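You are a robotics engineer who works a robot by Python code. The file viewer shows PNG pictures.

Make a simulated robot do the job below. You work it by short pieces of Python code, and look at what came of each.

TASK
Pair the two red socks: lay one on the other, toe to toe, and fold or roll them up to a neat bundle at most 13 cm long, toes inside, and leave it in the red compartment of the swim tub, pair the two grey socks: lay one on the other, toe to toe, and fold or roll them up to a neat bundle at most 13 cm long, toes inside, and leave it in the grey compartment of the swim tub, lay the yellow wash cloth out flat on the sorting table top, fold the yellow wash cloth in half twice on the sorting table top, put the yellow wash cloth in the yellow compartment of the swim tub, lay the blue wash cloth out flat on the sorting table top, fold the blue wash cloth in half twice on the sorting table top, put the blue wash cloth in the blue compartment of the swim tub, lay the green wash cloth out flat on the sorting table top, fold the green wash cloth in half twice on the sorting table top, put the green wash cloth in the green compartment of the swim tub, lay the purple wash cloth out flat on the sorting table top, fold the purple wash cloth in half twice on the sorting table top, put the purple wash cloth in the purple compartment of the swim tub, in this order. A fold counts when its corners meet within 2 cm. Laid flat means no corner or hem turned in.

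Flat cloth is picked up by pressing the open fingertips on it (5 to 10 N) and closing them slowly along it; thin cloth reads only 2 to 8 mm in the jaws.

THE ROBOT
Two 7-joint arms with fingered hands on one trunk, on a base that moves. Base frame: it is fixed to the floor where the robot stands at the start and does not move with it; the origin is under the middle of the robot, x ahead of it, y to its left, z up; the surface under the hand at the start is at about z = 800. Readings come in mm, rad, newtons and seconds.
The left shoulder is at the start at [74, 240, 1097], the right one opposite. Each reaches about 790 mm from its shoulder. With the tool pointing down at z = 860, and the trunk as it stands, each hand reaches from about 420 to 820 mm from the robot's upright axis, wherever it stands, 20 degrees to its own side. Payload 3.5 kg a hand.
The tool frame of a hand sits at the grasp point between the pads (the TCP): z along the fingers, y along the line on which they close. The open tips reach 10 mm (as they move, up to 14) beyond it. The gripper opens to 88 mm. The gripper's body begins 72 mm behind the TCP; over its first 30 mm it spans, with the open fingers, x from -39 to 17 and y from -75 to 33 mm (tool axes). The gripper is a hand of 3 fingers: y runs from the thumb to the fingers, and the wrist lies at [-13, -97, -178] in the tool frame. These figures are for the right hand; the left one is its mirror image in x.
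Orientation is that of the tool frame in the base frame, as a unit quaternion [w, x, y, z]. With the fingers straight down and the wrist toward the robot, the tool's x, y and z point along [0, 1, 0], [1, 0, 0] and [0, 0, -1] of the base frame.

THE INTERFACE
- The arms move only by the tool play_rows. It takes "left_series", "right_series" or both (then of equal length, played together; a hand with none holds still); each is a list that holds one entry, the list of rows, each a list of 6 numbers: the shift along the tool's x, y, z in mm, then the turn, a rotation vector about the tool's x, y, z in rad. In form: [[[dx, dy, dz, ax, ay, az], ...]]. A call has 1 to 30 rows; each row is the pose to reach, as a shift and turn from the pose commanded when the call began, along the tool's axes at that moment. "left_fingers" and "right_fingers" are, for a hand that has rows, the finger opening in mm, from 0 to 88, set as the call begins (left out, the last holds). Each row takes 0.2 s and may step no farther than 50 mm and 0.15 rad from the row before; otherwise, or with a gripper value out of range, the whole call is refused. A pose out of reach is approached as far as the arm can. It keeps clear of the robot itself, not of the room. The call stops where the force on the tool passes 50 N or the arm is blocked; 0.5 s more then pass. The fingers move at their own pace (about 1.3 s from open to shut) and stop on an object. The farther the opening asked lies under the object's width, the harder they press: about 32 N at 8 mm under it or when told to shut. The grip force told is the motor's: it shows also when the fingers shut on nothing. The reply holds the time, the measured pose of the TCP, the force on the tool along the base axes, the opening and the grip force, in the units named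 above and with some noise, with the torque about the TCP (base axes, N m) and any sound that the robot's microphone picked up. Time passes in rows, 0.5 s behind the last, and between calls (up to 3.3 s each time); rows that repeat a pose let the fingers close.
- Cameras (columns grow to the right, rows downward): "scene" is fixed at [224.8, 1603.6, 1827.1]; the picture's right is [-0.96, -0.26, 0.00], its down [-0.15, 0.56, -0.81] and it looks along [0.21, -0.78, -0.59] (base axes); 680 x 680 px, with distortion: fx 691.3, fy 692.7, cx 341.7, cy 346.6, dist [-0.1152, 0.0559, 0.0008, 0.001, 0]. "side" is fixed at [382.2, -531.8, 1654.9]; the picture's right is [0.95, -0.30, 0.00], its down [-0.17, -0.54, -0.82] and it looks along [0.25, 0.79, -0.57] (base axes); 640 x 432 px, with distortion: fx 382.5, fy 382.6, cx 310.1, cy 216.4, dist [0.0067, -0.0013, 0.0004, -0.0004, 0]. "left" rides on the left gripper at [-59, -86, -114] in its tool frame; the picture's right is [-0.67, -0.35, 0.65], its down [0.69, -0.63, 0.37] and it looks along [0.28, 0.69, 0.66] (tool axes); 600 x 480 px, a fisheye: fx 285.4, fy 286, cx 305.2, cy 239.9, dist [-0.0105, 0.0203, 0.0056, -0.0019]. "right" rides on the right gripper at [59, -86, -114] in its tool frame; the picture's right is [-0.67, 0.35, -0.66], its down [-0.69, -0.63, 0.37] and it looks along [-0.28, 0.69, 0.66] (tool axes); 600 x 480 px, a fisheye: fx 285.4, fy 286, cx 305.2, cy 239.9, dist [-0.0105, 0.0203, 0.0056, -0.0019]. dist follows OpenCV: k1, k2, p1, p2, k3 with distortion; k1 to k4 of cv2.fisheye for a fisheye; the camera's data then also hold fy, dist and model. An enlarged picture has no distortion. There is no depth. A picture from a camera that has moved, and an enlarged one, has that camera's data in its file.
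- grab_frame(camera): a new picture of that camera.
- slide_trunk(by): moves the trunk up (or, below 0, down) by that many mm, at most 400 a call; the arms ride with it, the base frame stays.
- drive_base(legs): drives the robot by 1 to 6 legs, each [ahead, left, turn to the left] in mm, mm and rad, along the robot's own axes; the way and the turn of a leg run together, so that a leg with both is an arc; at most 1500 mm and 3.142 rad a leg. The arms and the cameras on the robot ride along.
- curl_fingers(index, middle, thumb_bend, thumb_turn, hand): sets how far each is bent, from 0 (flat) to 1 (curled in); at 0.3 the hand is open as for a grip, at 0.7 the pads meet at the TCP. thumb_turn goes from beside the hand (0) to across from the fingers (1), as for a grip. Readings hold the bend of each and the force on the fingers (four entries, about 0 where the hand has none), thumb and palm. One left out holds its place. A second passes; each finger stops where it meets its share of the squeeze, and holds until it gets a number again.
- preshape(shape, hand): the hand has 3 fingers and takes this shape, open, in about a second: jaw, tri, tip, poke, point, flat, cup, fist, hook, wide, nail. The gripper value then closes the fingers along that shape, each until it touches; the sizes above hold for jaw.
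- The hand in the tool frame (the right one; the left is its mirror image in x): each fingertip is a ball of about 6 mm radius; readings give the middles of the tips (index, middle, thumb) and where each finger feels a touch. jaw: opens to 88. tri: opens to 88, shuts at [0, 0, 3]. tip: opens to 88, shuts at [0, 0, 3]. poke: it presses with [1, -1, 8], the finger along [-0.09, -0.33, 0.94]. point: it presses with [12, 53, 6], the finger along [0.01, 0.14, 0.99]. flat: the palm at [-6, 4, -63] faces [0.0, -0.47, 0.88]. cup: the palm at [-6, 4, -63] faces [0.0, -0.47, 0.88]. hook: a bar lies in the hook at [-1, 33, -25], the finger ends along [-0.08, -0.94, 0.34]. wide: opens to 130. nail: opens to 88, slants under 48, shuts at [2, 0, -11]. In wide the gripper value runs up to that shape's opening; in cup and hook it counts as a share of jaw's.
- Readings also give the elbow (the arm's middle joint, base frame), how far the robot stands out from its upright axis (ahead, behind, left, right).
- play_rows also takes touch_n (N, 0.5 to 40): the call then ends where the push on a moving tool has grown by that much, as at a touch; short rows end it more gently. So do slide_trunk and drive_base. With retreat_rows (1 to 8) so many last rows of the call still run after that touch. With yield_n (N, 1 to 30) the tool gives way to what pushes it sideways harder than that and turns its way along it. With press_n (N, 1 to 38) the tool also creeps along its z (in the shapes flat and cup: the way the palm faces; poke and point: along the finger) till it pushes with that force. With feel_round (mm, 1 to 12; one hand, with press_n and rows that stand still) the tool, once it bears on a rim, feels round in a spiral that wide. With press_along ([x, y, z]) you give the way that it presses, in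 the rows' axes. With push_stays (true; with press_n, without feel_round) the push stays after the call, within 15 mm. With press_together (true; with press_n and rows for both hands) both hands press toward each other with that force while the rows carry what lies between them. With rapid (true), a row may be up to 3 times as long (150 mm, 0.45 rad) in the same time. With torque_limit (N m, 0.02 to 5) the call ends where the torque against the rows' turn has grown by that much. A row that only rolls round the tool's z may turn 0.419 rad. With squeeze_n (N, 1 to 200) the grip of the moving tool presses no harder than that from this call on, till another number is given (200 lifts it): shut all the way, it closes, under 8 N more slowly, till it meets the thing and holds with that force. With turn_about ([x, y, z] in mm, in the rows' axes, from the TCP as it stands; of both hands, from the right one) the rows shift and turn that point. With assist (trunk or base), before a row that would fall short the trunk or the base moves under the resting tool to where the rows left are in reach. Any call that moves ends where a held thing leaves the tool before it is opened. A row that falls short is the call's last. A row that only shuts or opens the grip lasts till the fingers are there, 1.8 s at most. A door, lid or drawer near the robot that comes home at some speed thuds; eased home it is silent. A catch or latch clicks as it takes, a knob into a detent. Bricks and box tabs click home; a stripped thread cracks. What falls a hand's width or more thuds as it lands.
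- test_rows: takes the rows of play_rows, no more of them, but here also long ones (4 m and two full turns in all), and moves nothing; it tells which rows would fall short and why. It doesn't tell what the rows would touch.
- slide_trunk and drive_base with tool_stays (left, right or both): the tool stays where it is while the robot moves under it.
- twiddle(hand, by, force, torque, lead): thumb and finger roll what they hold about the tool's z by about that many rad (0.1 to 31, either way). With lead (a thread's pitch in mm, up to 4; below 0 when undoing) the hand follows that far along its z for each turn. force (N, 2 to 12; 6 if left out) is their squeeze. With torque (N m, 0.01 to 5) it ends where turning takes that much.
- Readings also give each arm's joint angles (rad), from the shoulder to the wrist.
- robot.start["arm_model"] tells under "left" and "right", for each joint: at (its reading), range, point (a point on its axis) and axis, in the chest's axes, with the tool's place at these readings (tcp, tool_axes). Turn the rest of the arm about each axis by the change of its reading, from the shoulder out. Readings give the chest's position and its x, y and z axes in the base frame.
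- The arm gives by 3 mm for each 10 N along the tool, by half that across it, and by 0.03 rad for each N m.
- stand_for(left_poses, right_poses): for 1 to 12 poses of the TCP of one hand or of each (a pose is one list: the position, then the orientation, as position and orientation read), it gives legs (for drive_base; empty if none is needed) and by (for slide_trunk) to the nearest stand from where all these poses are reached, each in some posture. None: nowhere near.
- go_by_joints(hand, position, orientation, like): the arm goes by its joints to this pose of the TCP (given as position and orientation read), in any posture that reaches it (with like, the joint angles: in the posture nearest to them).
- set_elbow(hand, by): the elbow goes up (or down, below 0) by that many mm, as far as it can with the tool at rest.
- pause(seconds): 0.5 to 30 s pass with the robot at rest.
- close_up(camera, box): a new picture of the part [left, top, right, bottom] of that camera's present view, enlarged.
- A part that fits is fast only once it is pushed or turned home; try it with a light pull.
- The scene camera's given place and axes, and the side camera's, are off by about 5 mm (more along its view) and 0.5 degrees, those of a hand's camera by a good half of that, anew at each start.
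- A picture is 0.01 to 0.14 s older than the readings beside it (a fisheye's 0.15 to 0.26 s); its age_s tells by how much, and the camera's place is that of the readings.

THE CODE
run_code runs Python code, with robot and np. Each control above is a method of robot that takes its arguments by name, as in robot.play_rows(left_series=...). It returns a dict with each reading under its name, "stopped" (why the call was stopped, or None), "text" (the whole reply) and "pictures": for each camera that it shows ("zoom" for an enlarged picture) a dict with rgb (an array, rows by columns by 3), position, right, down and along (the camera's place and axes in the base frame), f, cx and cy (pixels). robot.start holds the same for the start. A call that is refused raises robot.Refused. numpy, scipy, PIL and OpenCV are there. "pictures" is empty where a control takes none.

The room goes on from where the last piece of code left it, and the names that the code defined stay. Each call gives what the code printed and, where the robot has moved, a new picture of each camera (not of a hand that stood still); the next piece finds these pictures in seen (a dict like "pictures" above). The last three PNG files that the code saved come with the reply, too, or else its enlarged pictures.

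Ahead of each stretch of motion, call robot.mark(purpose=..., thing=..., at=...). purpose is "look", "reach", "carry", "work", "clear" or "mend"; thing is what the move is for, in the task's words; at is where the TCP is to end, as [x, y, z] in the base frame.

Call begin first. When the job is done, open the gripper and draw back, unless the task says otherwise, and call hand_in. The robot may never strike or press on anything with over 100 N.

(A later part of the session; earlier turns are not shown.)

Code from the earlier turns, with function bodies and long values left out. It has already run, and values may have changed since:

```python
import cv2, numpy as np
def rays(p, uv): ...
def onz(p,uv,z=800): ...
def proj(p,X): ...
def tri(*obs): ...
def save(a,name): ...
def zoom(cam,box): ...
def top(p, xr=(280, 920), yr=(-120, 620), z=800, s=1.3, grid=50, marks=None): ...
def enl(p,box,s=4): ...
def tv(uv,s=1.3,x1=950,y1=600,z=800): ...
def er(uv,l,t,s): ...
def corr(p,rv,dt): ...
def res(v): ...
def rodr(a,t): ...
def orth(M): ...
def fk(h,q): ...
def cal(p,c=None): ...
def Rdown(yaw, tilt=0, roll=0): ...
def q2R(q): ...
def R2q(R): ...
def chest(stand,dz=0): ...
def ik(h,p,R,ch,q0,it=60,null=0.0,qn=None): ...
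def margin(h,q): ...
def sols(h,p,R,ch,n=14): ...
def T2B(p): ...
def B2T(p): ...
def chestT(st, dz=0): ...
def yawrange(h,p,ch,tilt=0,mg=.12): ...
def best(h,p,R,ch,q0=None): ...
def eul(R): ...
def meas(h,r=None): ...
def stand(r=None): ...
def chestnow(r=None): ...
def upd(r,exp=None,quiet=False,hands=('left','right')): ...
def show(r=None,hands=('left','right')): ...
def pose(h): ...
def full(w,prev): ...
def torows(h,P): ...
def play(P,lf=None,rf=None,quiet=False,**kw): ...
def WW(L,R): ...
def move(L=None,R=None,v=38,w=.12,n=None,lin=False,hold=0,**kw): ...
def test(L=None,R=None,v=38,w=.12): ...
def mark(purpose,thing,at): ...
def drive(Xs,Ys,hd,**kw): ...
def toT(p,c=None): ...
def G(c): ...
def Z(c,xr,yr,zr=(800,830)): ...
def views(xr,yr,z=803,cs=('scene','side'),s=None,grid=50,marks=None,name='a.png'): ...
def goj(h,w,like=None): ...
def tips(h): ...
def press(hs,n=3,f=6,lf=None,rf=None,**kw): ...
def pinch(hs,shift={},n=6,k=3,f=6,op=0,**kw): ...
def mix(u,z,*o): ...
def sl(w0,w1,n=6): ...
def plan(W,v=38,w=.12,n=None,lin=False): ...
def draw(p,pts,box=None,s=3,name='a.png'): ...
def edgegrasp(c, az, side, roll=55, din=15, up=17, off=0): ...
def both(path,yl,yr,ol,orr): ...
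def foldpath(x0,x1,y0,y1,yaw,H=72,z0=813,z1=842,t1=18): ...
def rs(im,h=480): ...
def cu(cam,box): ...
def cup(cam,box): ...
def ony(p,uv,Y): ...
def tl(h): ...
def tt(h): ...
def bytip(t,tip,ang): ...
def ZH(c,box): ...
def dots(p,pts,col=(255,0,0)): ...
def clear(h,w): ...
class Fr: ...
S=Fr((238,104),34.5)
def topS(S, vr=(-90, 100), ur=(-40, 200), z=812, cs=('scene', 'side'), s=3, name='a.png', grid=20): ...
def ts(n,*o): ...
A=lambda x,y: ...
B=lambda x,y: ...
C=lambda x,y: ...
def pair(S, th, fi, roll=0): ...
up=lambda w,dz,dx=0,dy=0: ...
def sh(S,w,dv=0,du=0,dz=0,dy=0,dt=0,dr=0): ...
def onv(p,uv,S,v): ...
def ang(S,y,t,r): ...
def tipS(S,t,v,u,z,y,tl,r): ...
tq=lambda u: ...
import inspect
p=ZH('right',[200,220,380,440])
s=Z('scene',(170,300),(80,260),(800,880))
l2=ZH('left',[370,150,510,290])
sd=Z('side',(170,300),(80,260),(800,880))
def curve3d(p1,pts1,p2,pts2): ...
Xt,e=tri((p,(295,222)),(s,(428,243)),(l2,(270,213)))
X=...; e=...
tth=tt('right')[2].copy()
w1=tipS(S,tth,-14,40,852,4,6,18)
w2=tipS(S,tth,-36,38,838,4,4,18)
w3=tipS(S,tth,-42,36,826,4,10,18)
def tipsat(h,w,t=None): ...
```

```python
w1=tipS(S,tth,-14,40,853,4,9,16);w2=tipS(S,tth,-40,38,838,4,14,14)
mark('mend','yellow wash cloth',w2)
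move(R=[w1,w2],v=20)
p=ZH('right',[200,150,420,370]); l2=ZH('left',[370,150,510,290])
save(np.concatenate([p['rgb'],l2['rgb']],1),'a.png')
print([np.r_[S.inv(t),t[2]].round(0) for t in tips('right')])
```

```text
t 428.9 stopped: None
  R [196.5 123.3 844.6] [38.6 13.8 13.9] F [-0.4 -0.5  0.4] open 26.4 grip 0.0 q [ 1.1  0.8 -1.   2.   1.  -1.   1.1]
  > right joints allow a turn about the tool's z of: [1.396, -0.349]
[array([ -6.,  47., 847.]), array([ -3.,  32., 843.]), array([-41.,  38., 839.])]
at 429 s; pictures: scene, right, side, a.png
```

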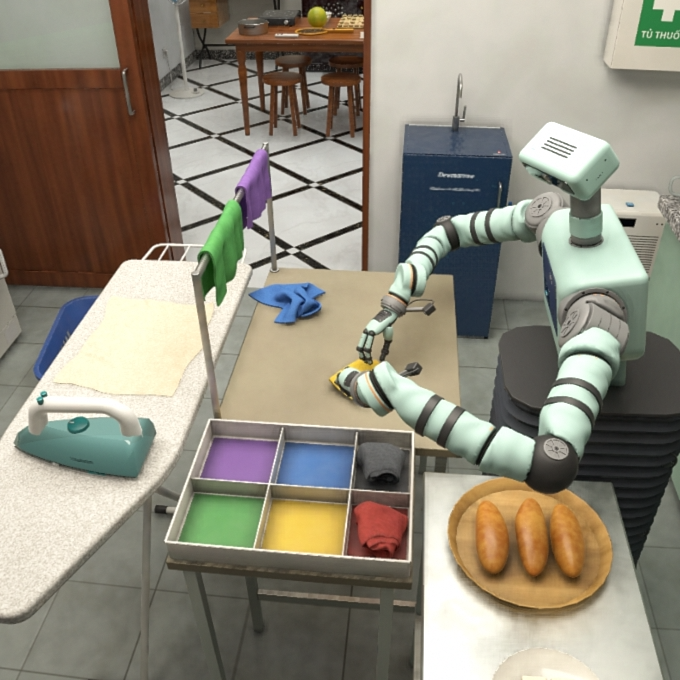

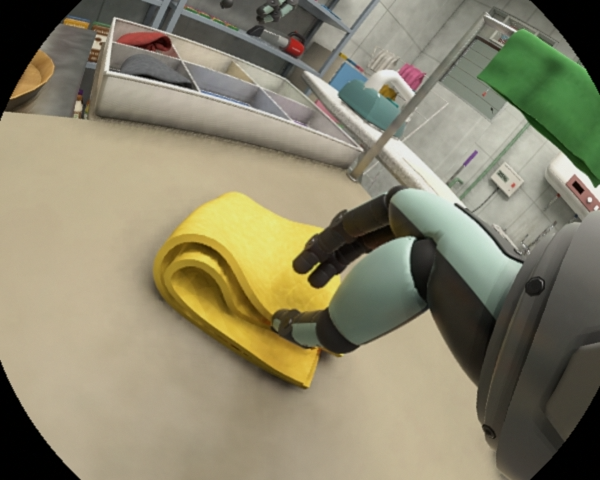

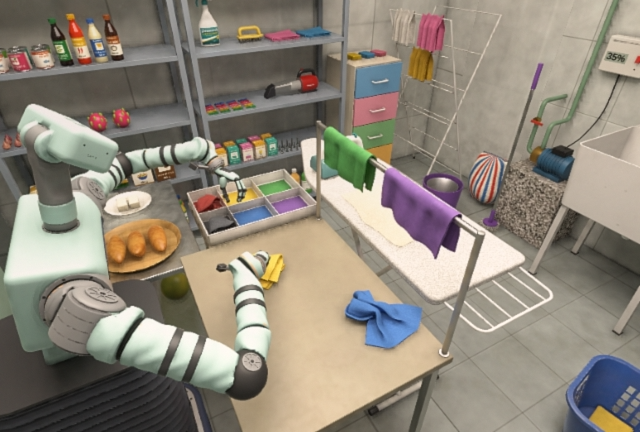

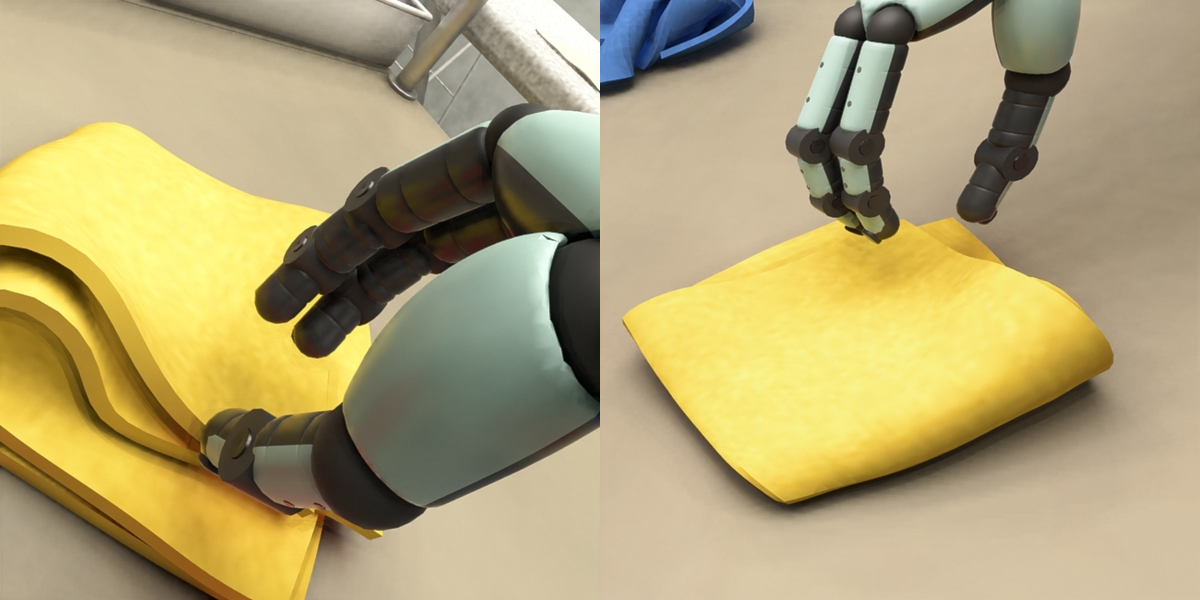

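```python
p=ZH('right',[140,200,360,400]); l2=ZH('left',[420,180,510,250]); s=Z('scene',(170,300),(80,260),(800,880))
print(p['rgb'].shape,l2['rgb'].shape)
save(p['rgb'],'a.png');save(l2['rgb'],'b.png');save(Z('side',(150,300),(60,260),(800,860))['rgb'],'c.png')
```

```text
(600, 600, 3) (600, 600, 3)
at 429 s; pictures: a.png, b.png, c.png
```

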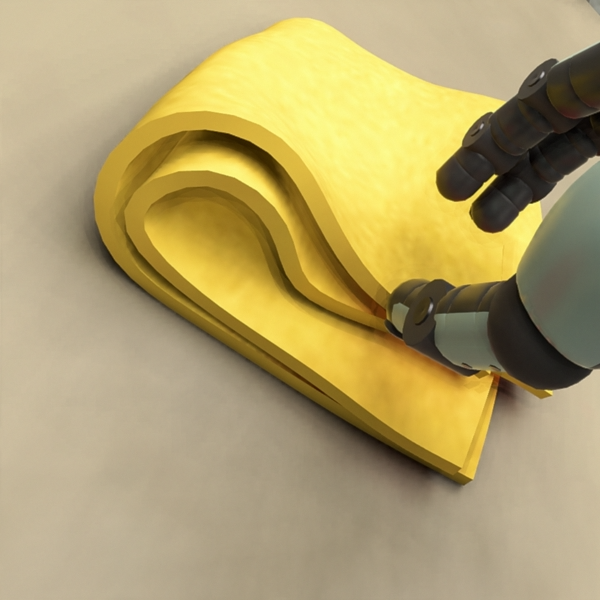

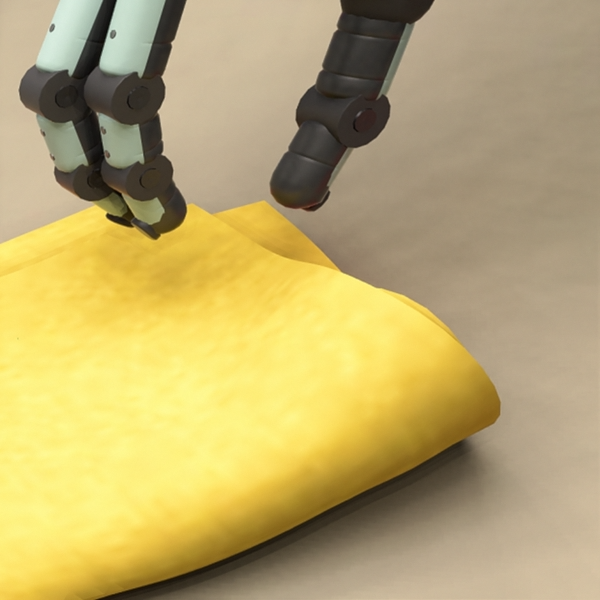

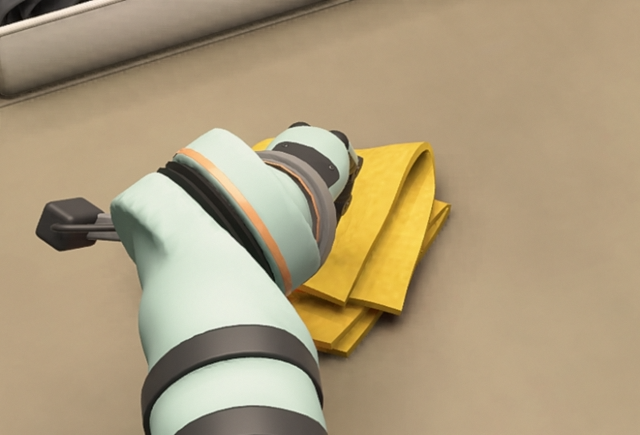

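```python
sd=Z('side',(150,300),(60,260),(800,860))
for X,e,d in curve3d(p,[(190,112),(255,124),(302,160),(333,210),(358,260),(390,298)],l2,[(190,204),(250,240),(300,262),(345,272),(400,300),(450,335),(490,385),(500,410)]): print(S.inv(X),X[2].round(1),e,d)
X,e=tri((sd,(345,301)),(l2,(190,204)));print('c4',S.inv(X),X[2],e)
X,e=tri((sd,(402,309)),(p,(552,393)));print('c3',S.inv(X),X[2],e)
X,e=tri((sd,(347,351)),(p,(473,478)),(l2,(266,202)));print('c1',S.inv(X),X[2],e)
for uv in [(190,178),(255,195),(285,245),(305,290),(370,318)]: print(uv,[onv(p,uv,S,v).round(0) for v in (-35,-25,-15)])
```

```text
[-36.8 102.9] 840.7 0.1 [425.1 317.6]
[-30.8  90.8] 843.9 0.0 [367.7 283.5]
[-27.7  77.9] 840.8 0.0 [324.  267.3]
[-27.9  65.1] 834.0 0.1 [298.5 261.3]
[-29.6  52.7] 827.2 0.1 [282.7 254.4]
[-29.1  40.2] 822.7 0.1 [258.  243.5]
c4 [-23.6   8.2] 817.9771376763607 [0.8, 0.8]
c3 [ -9.6 -17.7] 811.2965263350703 [0.9, 0.9]
c1 [-45.   -3.3] 805.2617597123298 [3.3, 1.0, 4.2]
(190, 178) [array([-35.,  97., 821.]), array([-25., 101., 809.]), array([-15., 104., 797.])]
(255, 195) [array([-35.,  82., 830.]), array([-25.,  84., 819.]), array([-15.,  86., 808.])]
(285, 245) [array([-35.,  69., 822.]), array([-25.,  70., 810.]), array([-15.,  71., 798.])]
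(305, 290) [array([-35.,  58., 813.]), array([-25.,  58., 800.]), array([-15.,  58., 788.])]
(370, 318) [array([-35.,  41., 819.]), array([-25.,  40., 807.]), array([-15.,  38., 795.])]
at 429 s; pictures: 744_zoom.png
```

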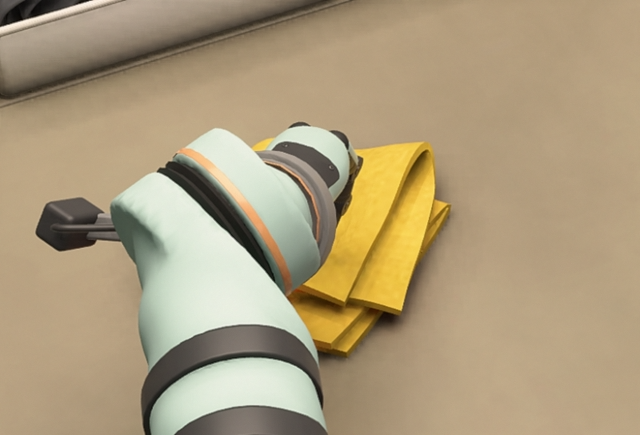

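```python
W=[tipS(S,tth,-44,60,832,2,21,10),tipS(S,tth,-37,68,828.5,2,23,8),tipS(S,tth,-21,67,828,2,23,8),tipS(S,tth,-11,46,827,2,14,8),tipS(S,tth,-7,25,827,2,6,8)]
for w in W: print([np.r_[S.inv(t),t[2]].round(0) for t in tipsat('right',w)])
print(test(R=W))
mark('mend','yellow wash cloth',W[-1])
move(R=W[:2],v=16,quiet=True)
print([np.r_[S.inv(t),t[2]].round(0) for t in tips('right')])
p=ZH('right',[200,200,380,380]); l2=ZH('left',[420,180,510,250])
save(np.concatenate([p['rgb'],l2['rgb']],1),'a.png')
```

```text
[array([-10.,  67., 844.]), array([ -7.,  52., 841.]), array([-44.,  60., 832.])]
[array([ -3.,  75., 842.]), array([ -1.,  60., 839.]), array([-37.,  68., 828.])]
[array([ 13.,  74., 841.]), array([ 15.,  59., 839.]), array([-21.,  67., 828.])]
[array([ 25.,  53., 835.]), array([ 27.,  38., 832.]), array([-11.,  46., 827.])]
[array([ 29.,  32., 830.]), array([ 31.,  17., 827.]), array([ -7.,  25., 827.])]
7 rows: every row is in reach
right fingertips at the last pose, as now bent (base frame): [[531.0, 378.0, 830.0], [542.0, 370.0, 827.0], [509.0, 348.0, 827.0]]
{'stopped': None, 'text': 'every row is in reach\nright fingertips at the last pose, as now bent (base frame): [[531.0, 378.0, 830.0], [542.0, 370.0, 827.0], [509.0, 348.0, 827.0]]', 'every row is in reach': '', 'right fingertips at the last pose, as now bent (base frame)': [[531.0, 378.0, 830.0], [542.0, 370.0, 827.0], [509.0, 348.0, 827.0]], 'pictures': {}}
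[array([ -3.,  75., 840.]), array([ -1.,  61., 838.]), array([-37.,  69., 827.])]
at 430 s; pictures: scene, right, side, a.png
```

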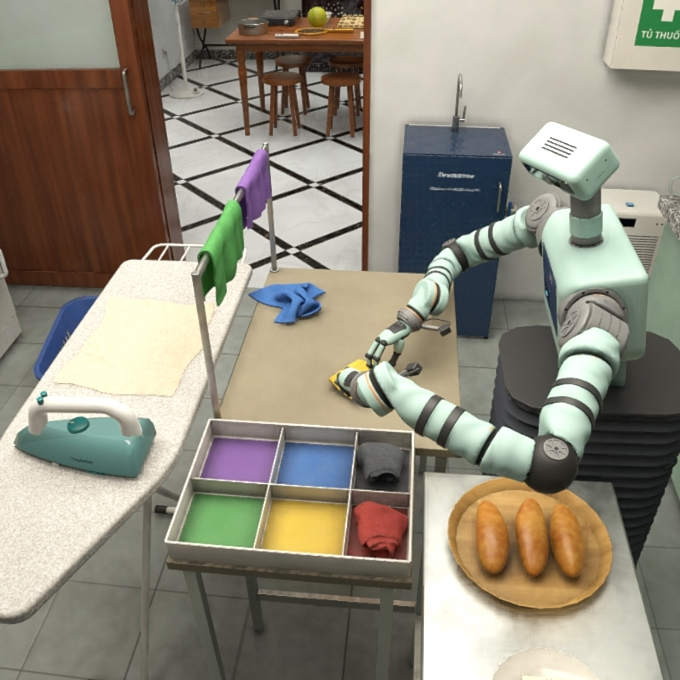

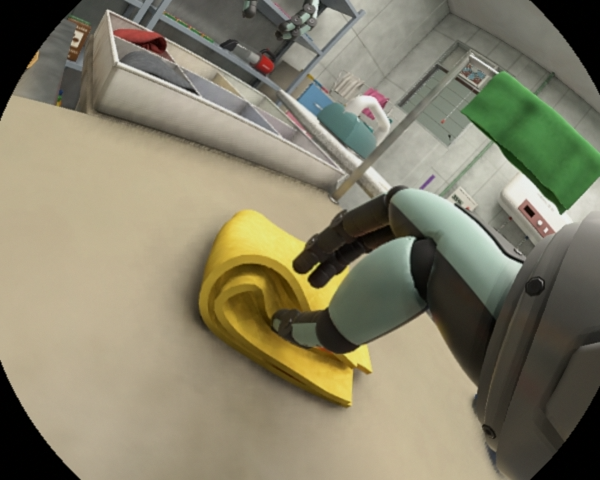

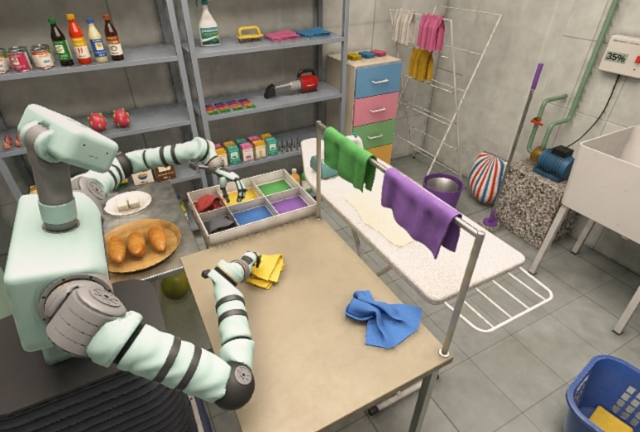

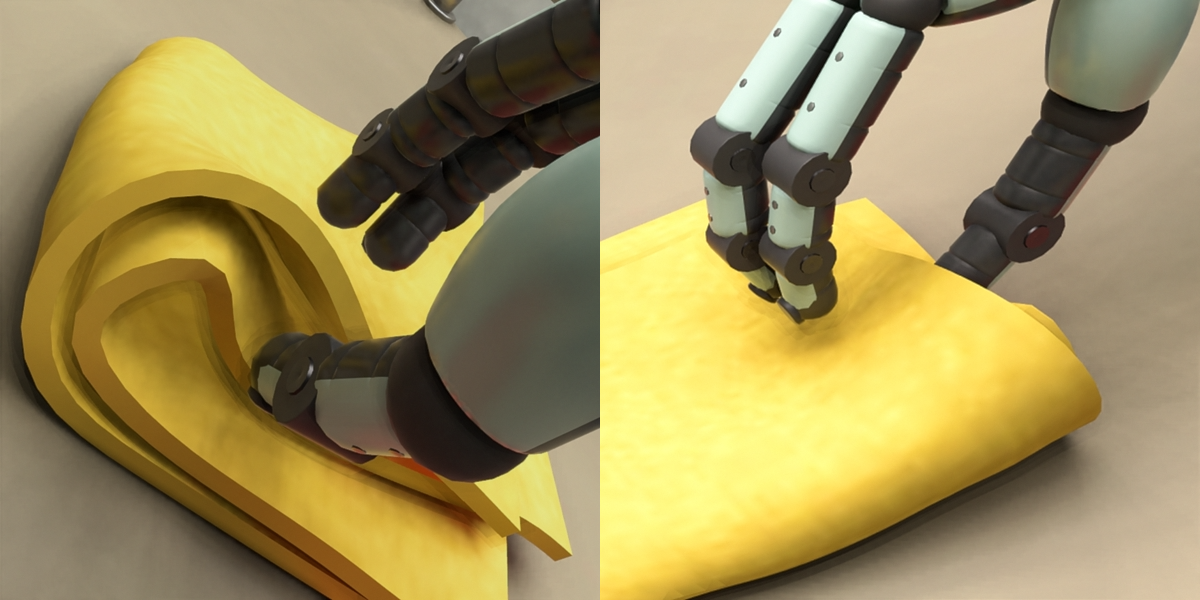

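```python
move(R=W[2:],v=14,quiet=True)
print([np.r_[S.inv(t),t[2]].round(0) for t in tips('right')])
p=ZH('right',[220,220,400,400]); l2=ZH('left',[405,175,495,245])
save(np.concatenate([p['rgb'],l2['rgb']],1),'a.png')
```

```text
[array([ 29.,  32., 831.]), array([ 31.,  17., 828.]), array([ -7.,  25., 828.])]
at 432 s; pictures: scene, right, side, a.png
```

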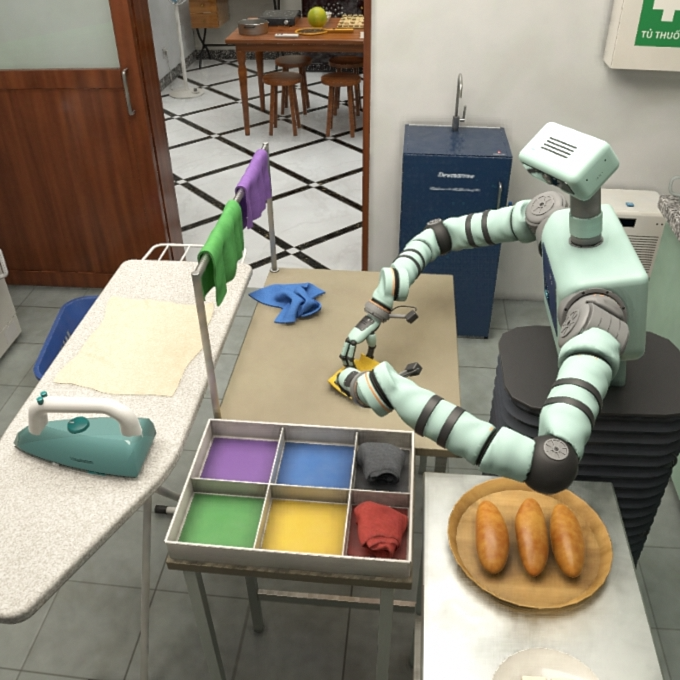

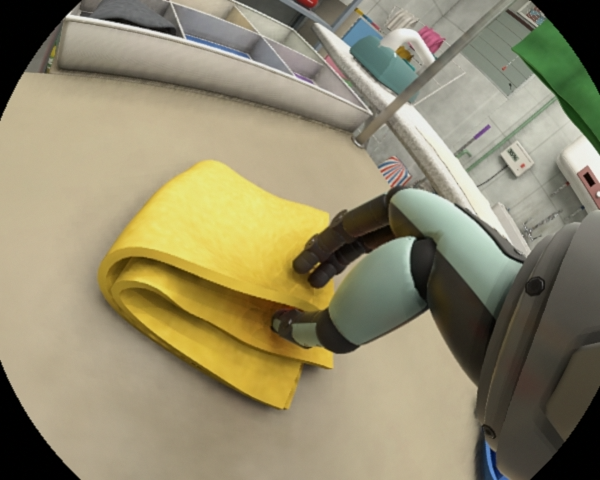

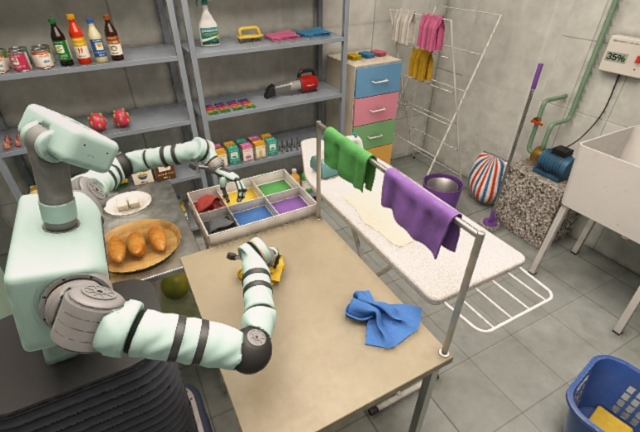

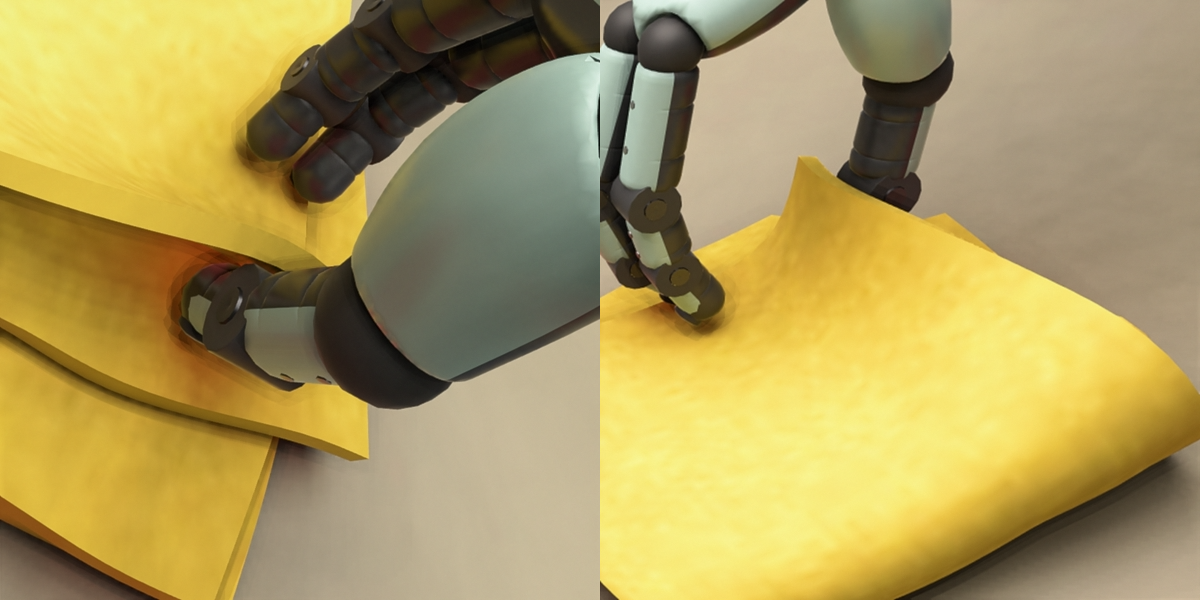

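```python
w=pose('right')
move(R=[sh(S,w,dv=-4,dz=1.5)],n=3,hold=2,rf=0)
print(tt('right'))
p=ZH('right',[220,200,400,380]); l2=ZH('left',[405,175,495,245])
save(np.concatenate([p['rgb'],l2['rgb']],1),'a.png')
```

```text
t 433.2 stopped: None
  R [230.3 128.3 832.7] [36.6  6.2  8. ] F [-0.1  0.4  0.3] open 0.0 grip 5.6 q [ 1.2  0.7 -1.   1.8  1.1 -1.2  1.1]
  > right joints allow a turn about the tool's z of: [1.396, -4.712]
[[  5.    5.2   4.2]
 [ -8.9   2.1   4.5]
 [  0.1 -10.9   3.4]]
at 434 s; pictures: scene, right, side, a.png
```

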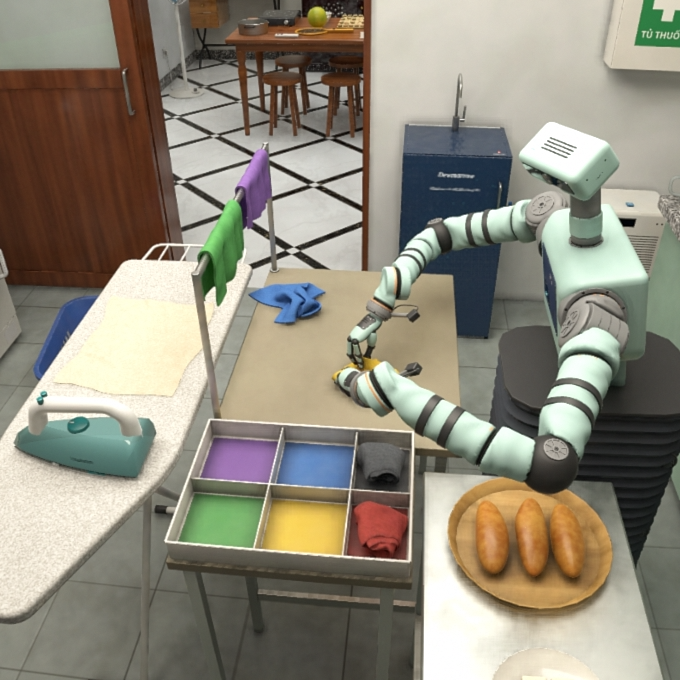

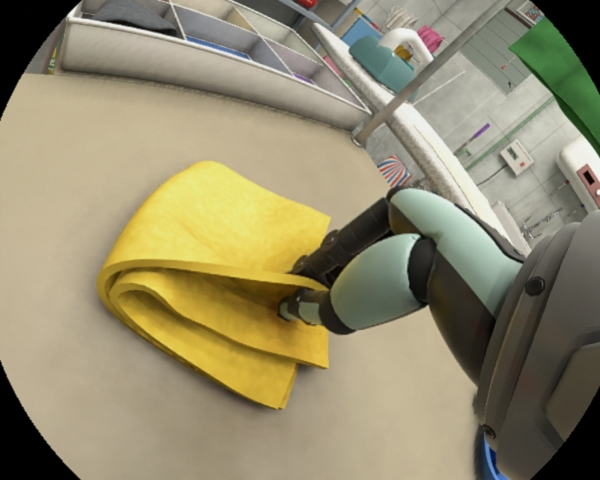

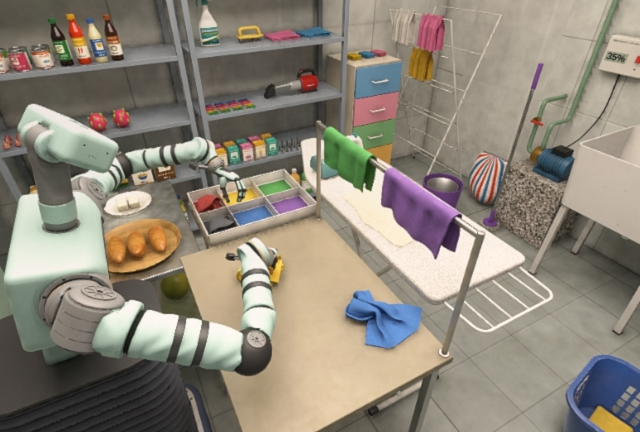

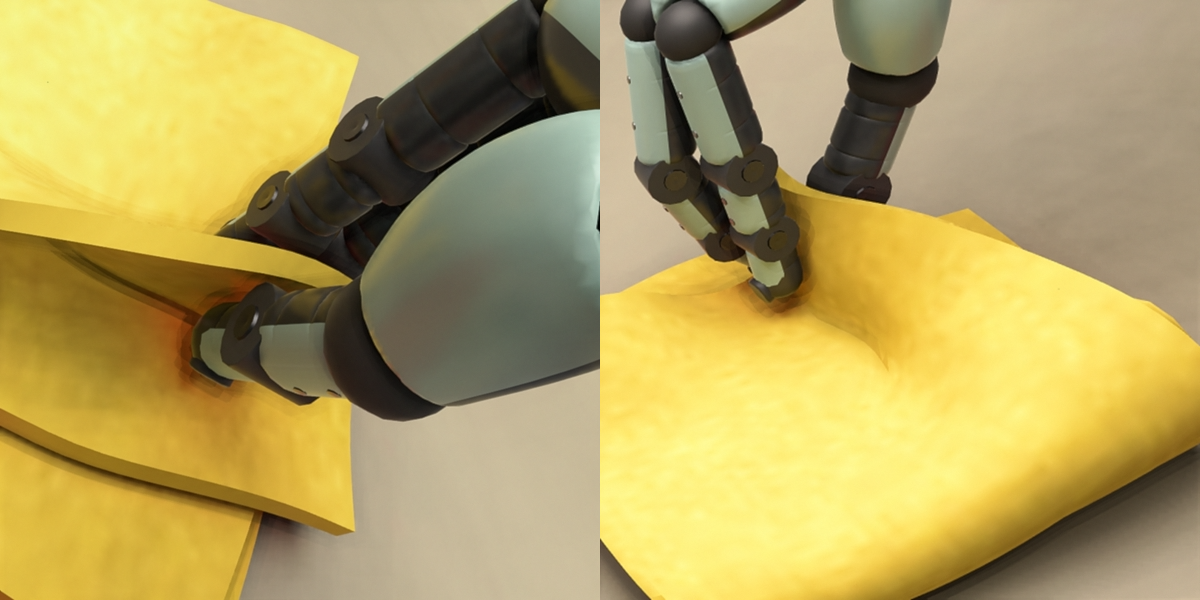

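```python
w=pose('right')
W=[up(w,60,dx=3,dy=-5),(232,70,1010,25,8,8),(230,10,1130,12,15,8)]
print(test(R=W)['text'])
mark('mend','yellow wash cloth',W[-1])
move(R=W,v=34)
print(tt('right'))
```

```text
11 rows: every row is in reach
right fingertips at the last pose, as now bent (base frame): [[541.0, 249.0, 1128.0], [544.0, 234.0, 1125.0], [530.0, 238.0, 1125.0]]
every row is in reach
right fingertips at the last pose, as now bent (base frame): [[541.0, 249.0, 1128.0], [544.0, 234.0, 1125.0], [530.0, 238.0, 1125.0]]
t 437.5 stopped: None
  R [ 230.9    9.8 1129.9] [11.8 15.   7.9] F [ 0.2 -0.5 -0.7] open 0.0 grip 32.4 q [ 1.7  1.2 -0.8  2.1  1.7 -1.6  1.6]
  > right joints allow a turn about the tool's z of: [1.745, -1.92]
[[ 6.4  4.5  3.5]
 [-8.6 -0.3  3.7]
 [-0.9 -8.8  3.6]]
at 438 s; pictures: scene, right, side
```

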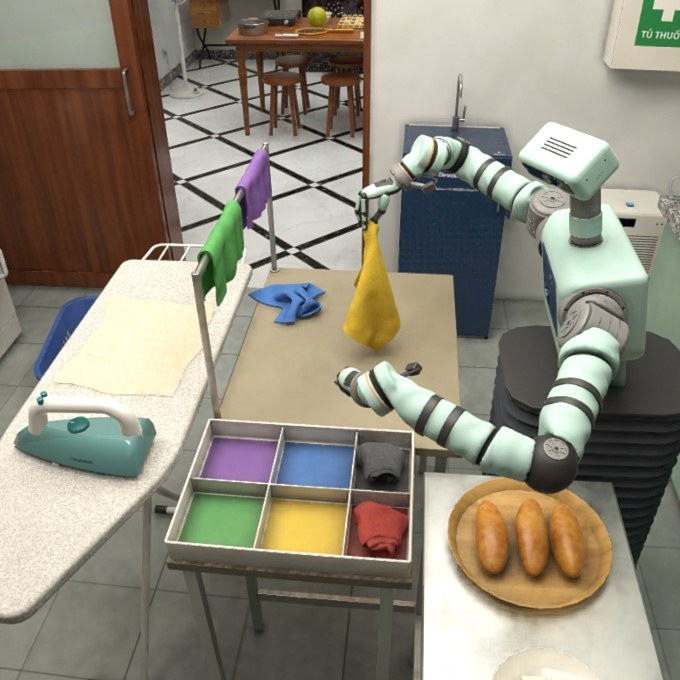

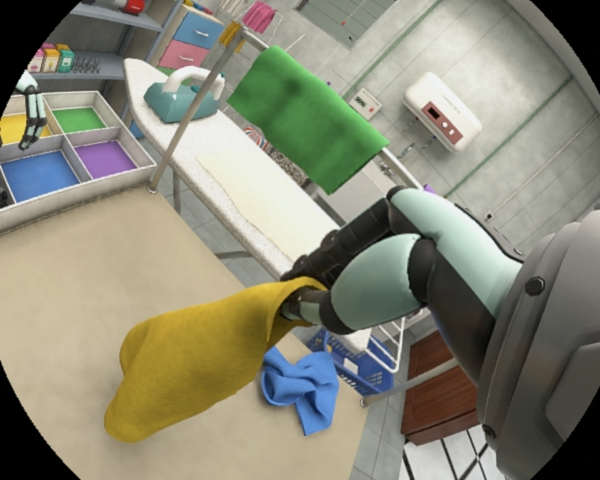

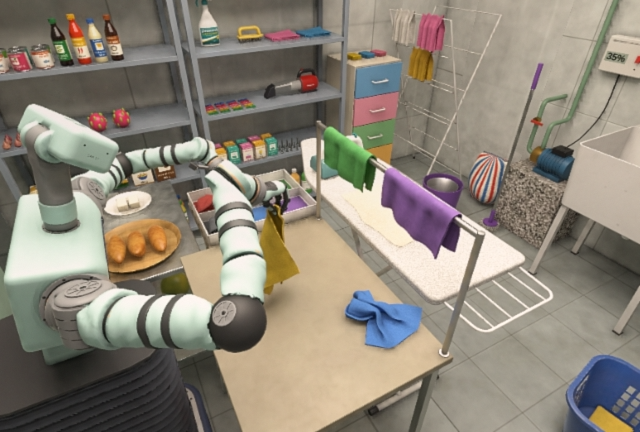

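```python
s=Z('scene',(150,310),(-70,90),(810,1140));sd=Z('side',(150,310),(-70,90),(810,1140));l=G('left')
uv=proj(l,[[x,y,z] for x in(160,300) for y in(-40,60) for z in (820,1140)]);print(uv.min(0),uv.max(0))
l2=ZH('left',[330,0,560,230])
save(s['rgb'],'a.png');save(sd['rgb'],'b.png');save(l2['rgb'],'c.png')
```

```text
[347.5 -58.2] [495.1 181.3]
at 443 s; pictures: a.png, b.png, c.png
```

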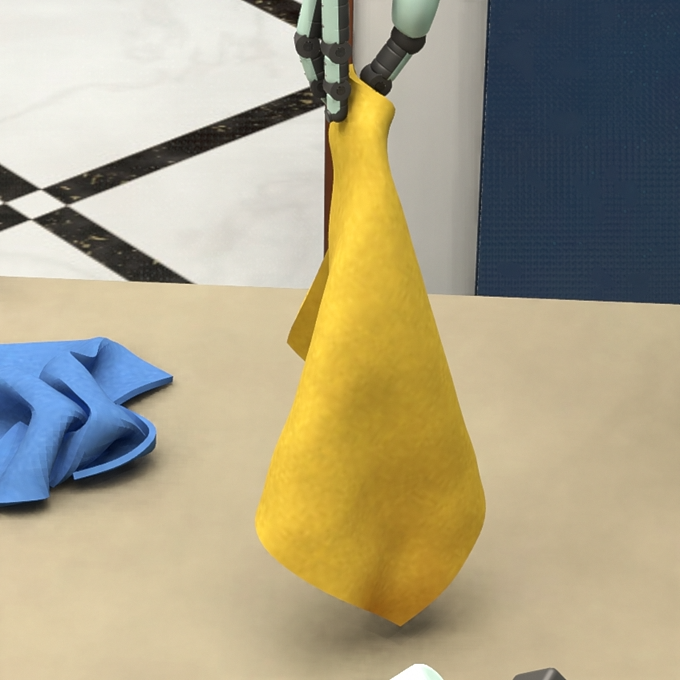

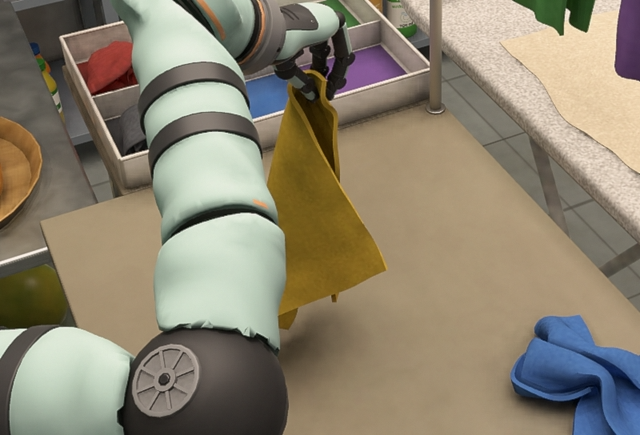

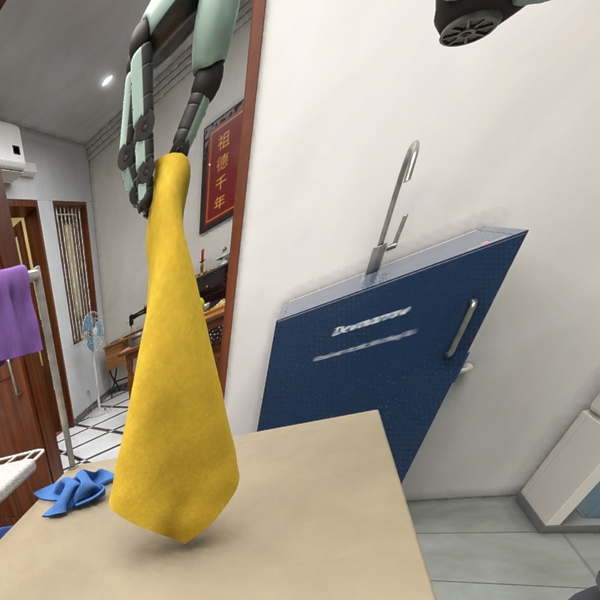

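```python
X,e=tri((sd,(385,268)),(s,(288,343)));print('c1',X,e)
X,e=tri((sd,(284,327)),(s,(401,626)),(l2,(185,544)));print('bottom',X,e)
for Y in (-30,-10,10,30): print(Y,ony(sd,(335,301),Y),ony(sd,(283,312),Y))
X,e=tri((s,(257,525)),(l2,(111,508)));print('left bulge',X,e)
X,e=tri((s,(485,510)),(l2,(239,480)));print('near bulge',X,e)
sd2=ZH('side',[255,195,315,305]);save(sd2['rgb'],'a.png')
r2=ZH('right',[80,240,340,460]);save(r2['rgb'],'b.png')
```

```text
c1 [264.  -42.7 943.8] [1.5, 1.5]
bottom [188.3  53.3 811.5] [0.9, 1.4, 2.2]
-30 [215.5 -30.  911.4] [163.9 -30.  921.7]
-10 [223.2 -10.  890. ] [170.1 -10.  900.5]
10 [230.9  10.  868.6] [176.4  10.  879.4]
30 [238.6  30.  847.1] [182.6  30.  858.2]
left bulge [277.5  45.6 869.4] [4.3, 4.3]
near bulge [143.5  17.  873.8] [0.6, 0.6]
at 443 s; pictures: a.png, b.png
```

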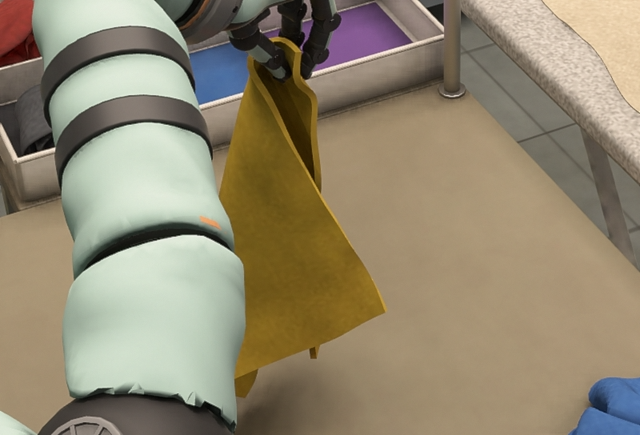

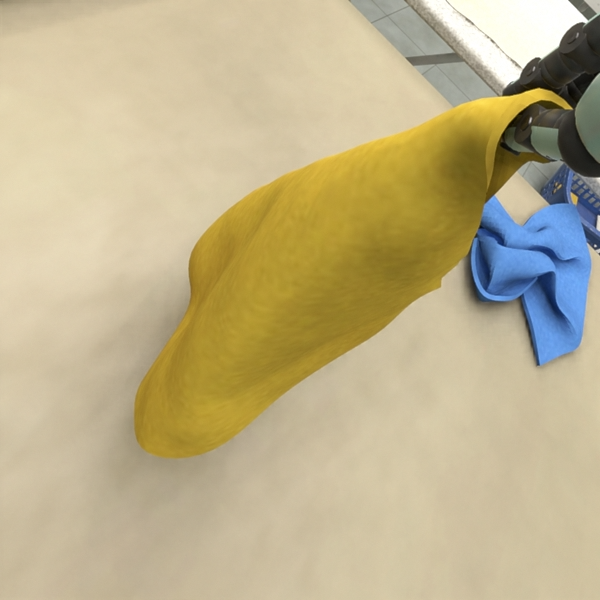

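```python
for a in [(60,-25,-65),(45,-20,-60),(75,-25,-70),(90,-25,-70),(60,-10,-75),(30,-20,-60),(100,-35,-60)]:
    w=(250,0,1135)+a
    t=test(R=sl(pose('right'),w,4));print(a,t['text'][:150].replace('\n',' '),clear('right',w)[3].round(0),best('right',w[:3],Rdown(*a),chestnow())[:2])
```

```text
16 rows: every row is in reach
right fingertips at the last pose, as now bent (base frame): [[561.0, 235.0, 1127.0], [568.0, 235.0, 1141.0], [560.0, 225.0, 1139.0]]
(60, -25, -65) every row is in reach right fingertips at the last pose, as now bent (base frame): [[561.0, 235.0, 1127.0], [568.0, 235.0, 1141.0], [560.0, 225.0, 113 [  89.   34. 1255.] (array([ 2. ,  1. , -1.2,  2.1,  1.6, -1.9,  0.4]), np.float64(2.0730768307335722e-13))
14 rows: every row is in reach
right fingertips at the last pose, as now bent (base frame): [[561.0, 235.0, 1127.0], [568.0, 232.0, 1140.0], [557.0, 225.0, 1138.0]]
(45, -20, -60) every row is in reach right fingertips at the last pose, as now bent (base frame): [[561.0, 235.0, 1127.0], [568.0, 232.0, 1140.0], [557.0, 225.0, 113 [ 105.   64. 1262.] (array([ 2.1,  0.9, -1.3,  1.9,  1.8, -2.1,  0.8]), np.float64(3.400750732308229e-13))
18 rows: every row is in reach
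right fingertips at the last pose, as now bent (base frame): [[562.0, 235.0, 1127.0], [567.0, 238.0, 1141.0], [562.0, 226.0, 1139.0]]
(75, -25, -70) every row is in reach right fingertips at the last pose, as now bent (base frame): [[562.0, 235.0, 1127.0], [567.0, 238.0, 1141.0], [562.0, 226.0, 113 [  78.  -13. 1242.] (array([ 1.8,  1.1, -1. ,  2.2,  1.4, -1.7,  0. ]), np.float64(4.667419072706167e-13))
19 rows: every row is in reach
right fingertips at the last pose, as now bent (base frame): [[562.0, 235.0, 1127.0], [566.0, 239.0, 1141.0], [564.0, 227.0, 1139.0]]
(90, -25, -70) every row is in reach right fingertips at the last pose, as now bent (base frame): [[562.0, 235.0, 1127.0], [566.0, 239.0, 1141.0], [564.0, 227.0, 113 [  87.  -57. 1242.] (array([ 1.7,  1.2, -1. ,  2.2,  1.5, -1.3, -0.4]), np.float64(3.593144388287031e-13))
16 rows: every row is in reach
right fingertips at the last pose, as now bent (base frame): [[563.0, 236.0, 1128.0], [567.0, 234.0, 1143.0], [560.0, 225.0, 1137.0]]
(60, -10, -75) every row is in reach right fingertips at the last pose, as now bent (base frame): [[563.0, 236.0, 1128.0], [567.0, 234.0, 1143.0], [560.0, 225.0, 113 [  61.   10. 1210.] (array([ 1.8,  1. , -1.1,  2.2,  1.2, -1.9,  0.5]), np.float64(3.336932584930787e-13))
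13 rows: every row is in reach
right fingertips at the last pose, as now bent (base frame): [[561.0, 235.0, 1127.0], [567.0, 230.0, 1140.0], [555.0, 226.0, 1138.0]]
(30, -20, -60) every row is in reach right fingertips at the last pose, as now bent (base frame): [[561.0, 235.0, 1127.0], [567.0, 230.0, 1140.0], [555.0, 226.0, 113 [ 127.   99. 1262.] (array([ 2.2,  0.8, -1.5,  1.8,  2. , -2.2,  1.1]), np.float64(8.362057153226056e-14))
20 rows: every row is in reach
right fingertips at the last pose, as now bent (base frame): [[561.0, 234.0, 1127.0], [566.0, 241.0, 1139.0], [565.0, 228.0, 1140.0]]
(100, -35, -60) every row is in reach right fingertips at the last pose, as now bent (base frame): [[561.0, 234.0, 1127.0], [566.0, 241.0, 1139.0], [565.0, 228.0, 114 [ 108.  -47. 1273.] (array([ 1.8,  1.2, -1. ,  2.1,  1.8, -1.5, -0.6]), np.float64(1.064214960518122e-13))
at 443 s; pictures: scene, side
```

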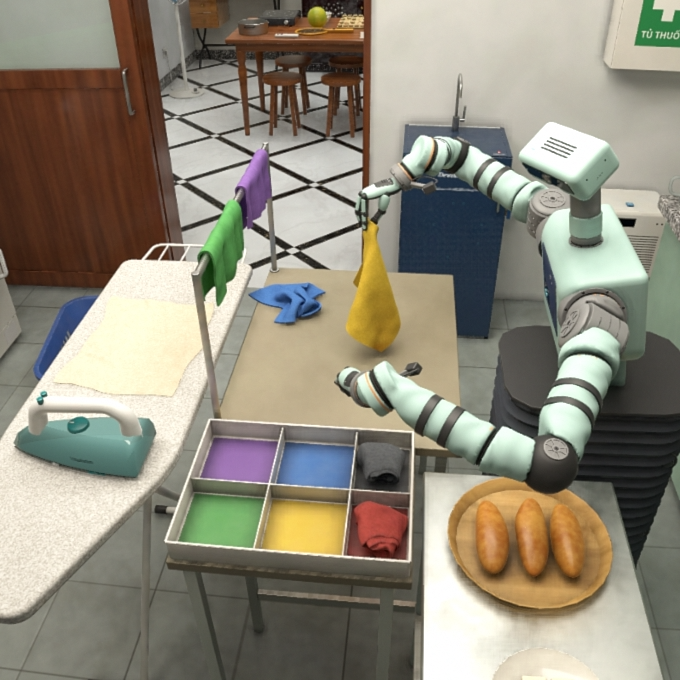

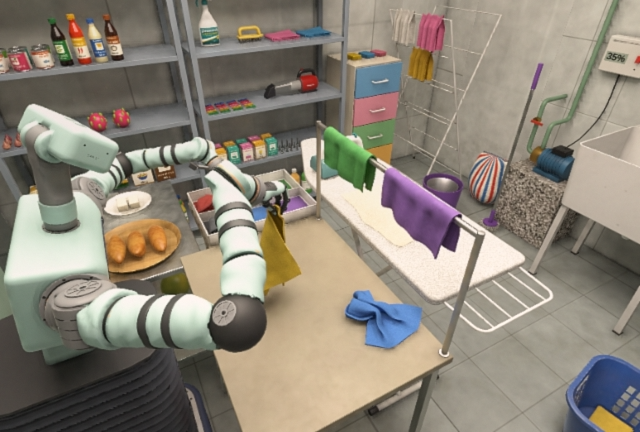

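```python
w=(250,0,1140,60,-28,-68)
mark('mend','yellow wash cloth',w)
move(R=sl(pose('right'),w,4),w=.13,hold=2)
s=Z('scene',(150,330),(-80,100),(810,1150));sd=Z('side',(150,330),(-80,100),(810,1150));l2=ZH('left',[320,0,550,230])
save(s['rgb'],'a.png');save(sd['rgb'],'b.png');save(l2['rgb'],'c.png')
```

```text
t 446.2 stopped: None
  R [ 251.2   -0.1 1139.3] [ 59.8 -28.2 -68.2] F [ 0.4  0.3 -1.1] open 0.0 grip 31.8 q [ 1.9  0.9 -1.1  2.1  1.6 -2.1  0.4]
  > right joints allow a turn about the tool's z of: [3.316, -2.094]
at 448 s; pictures: scene, right, side, a.png, b.png, c.png
```

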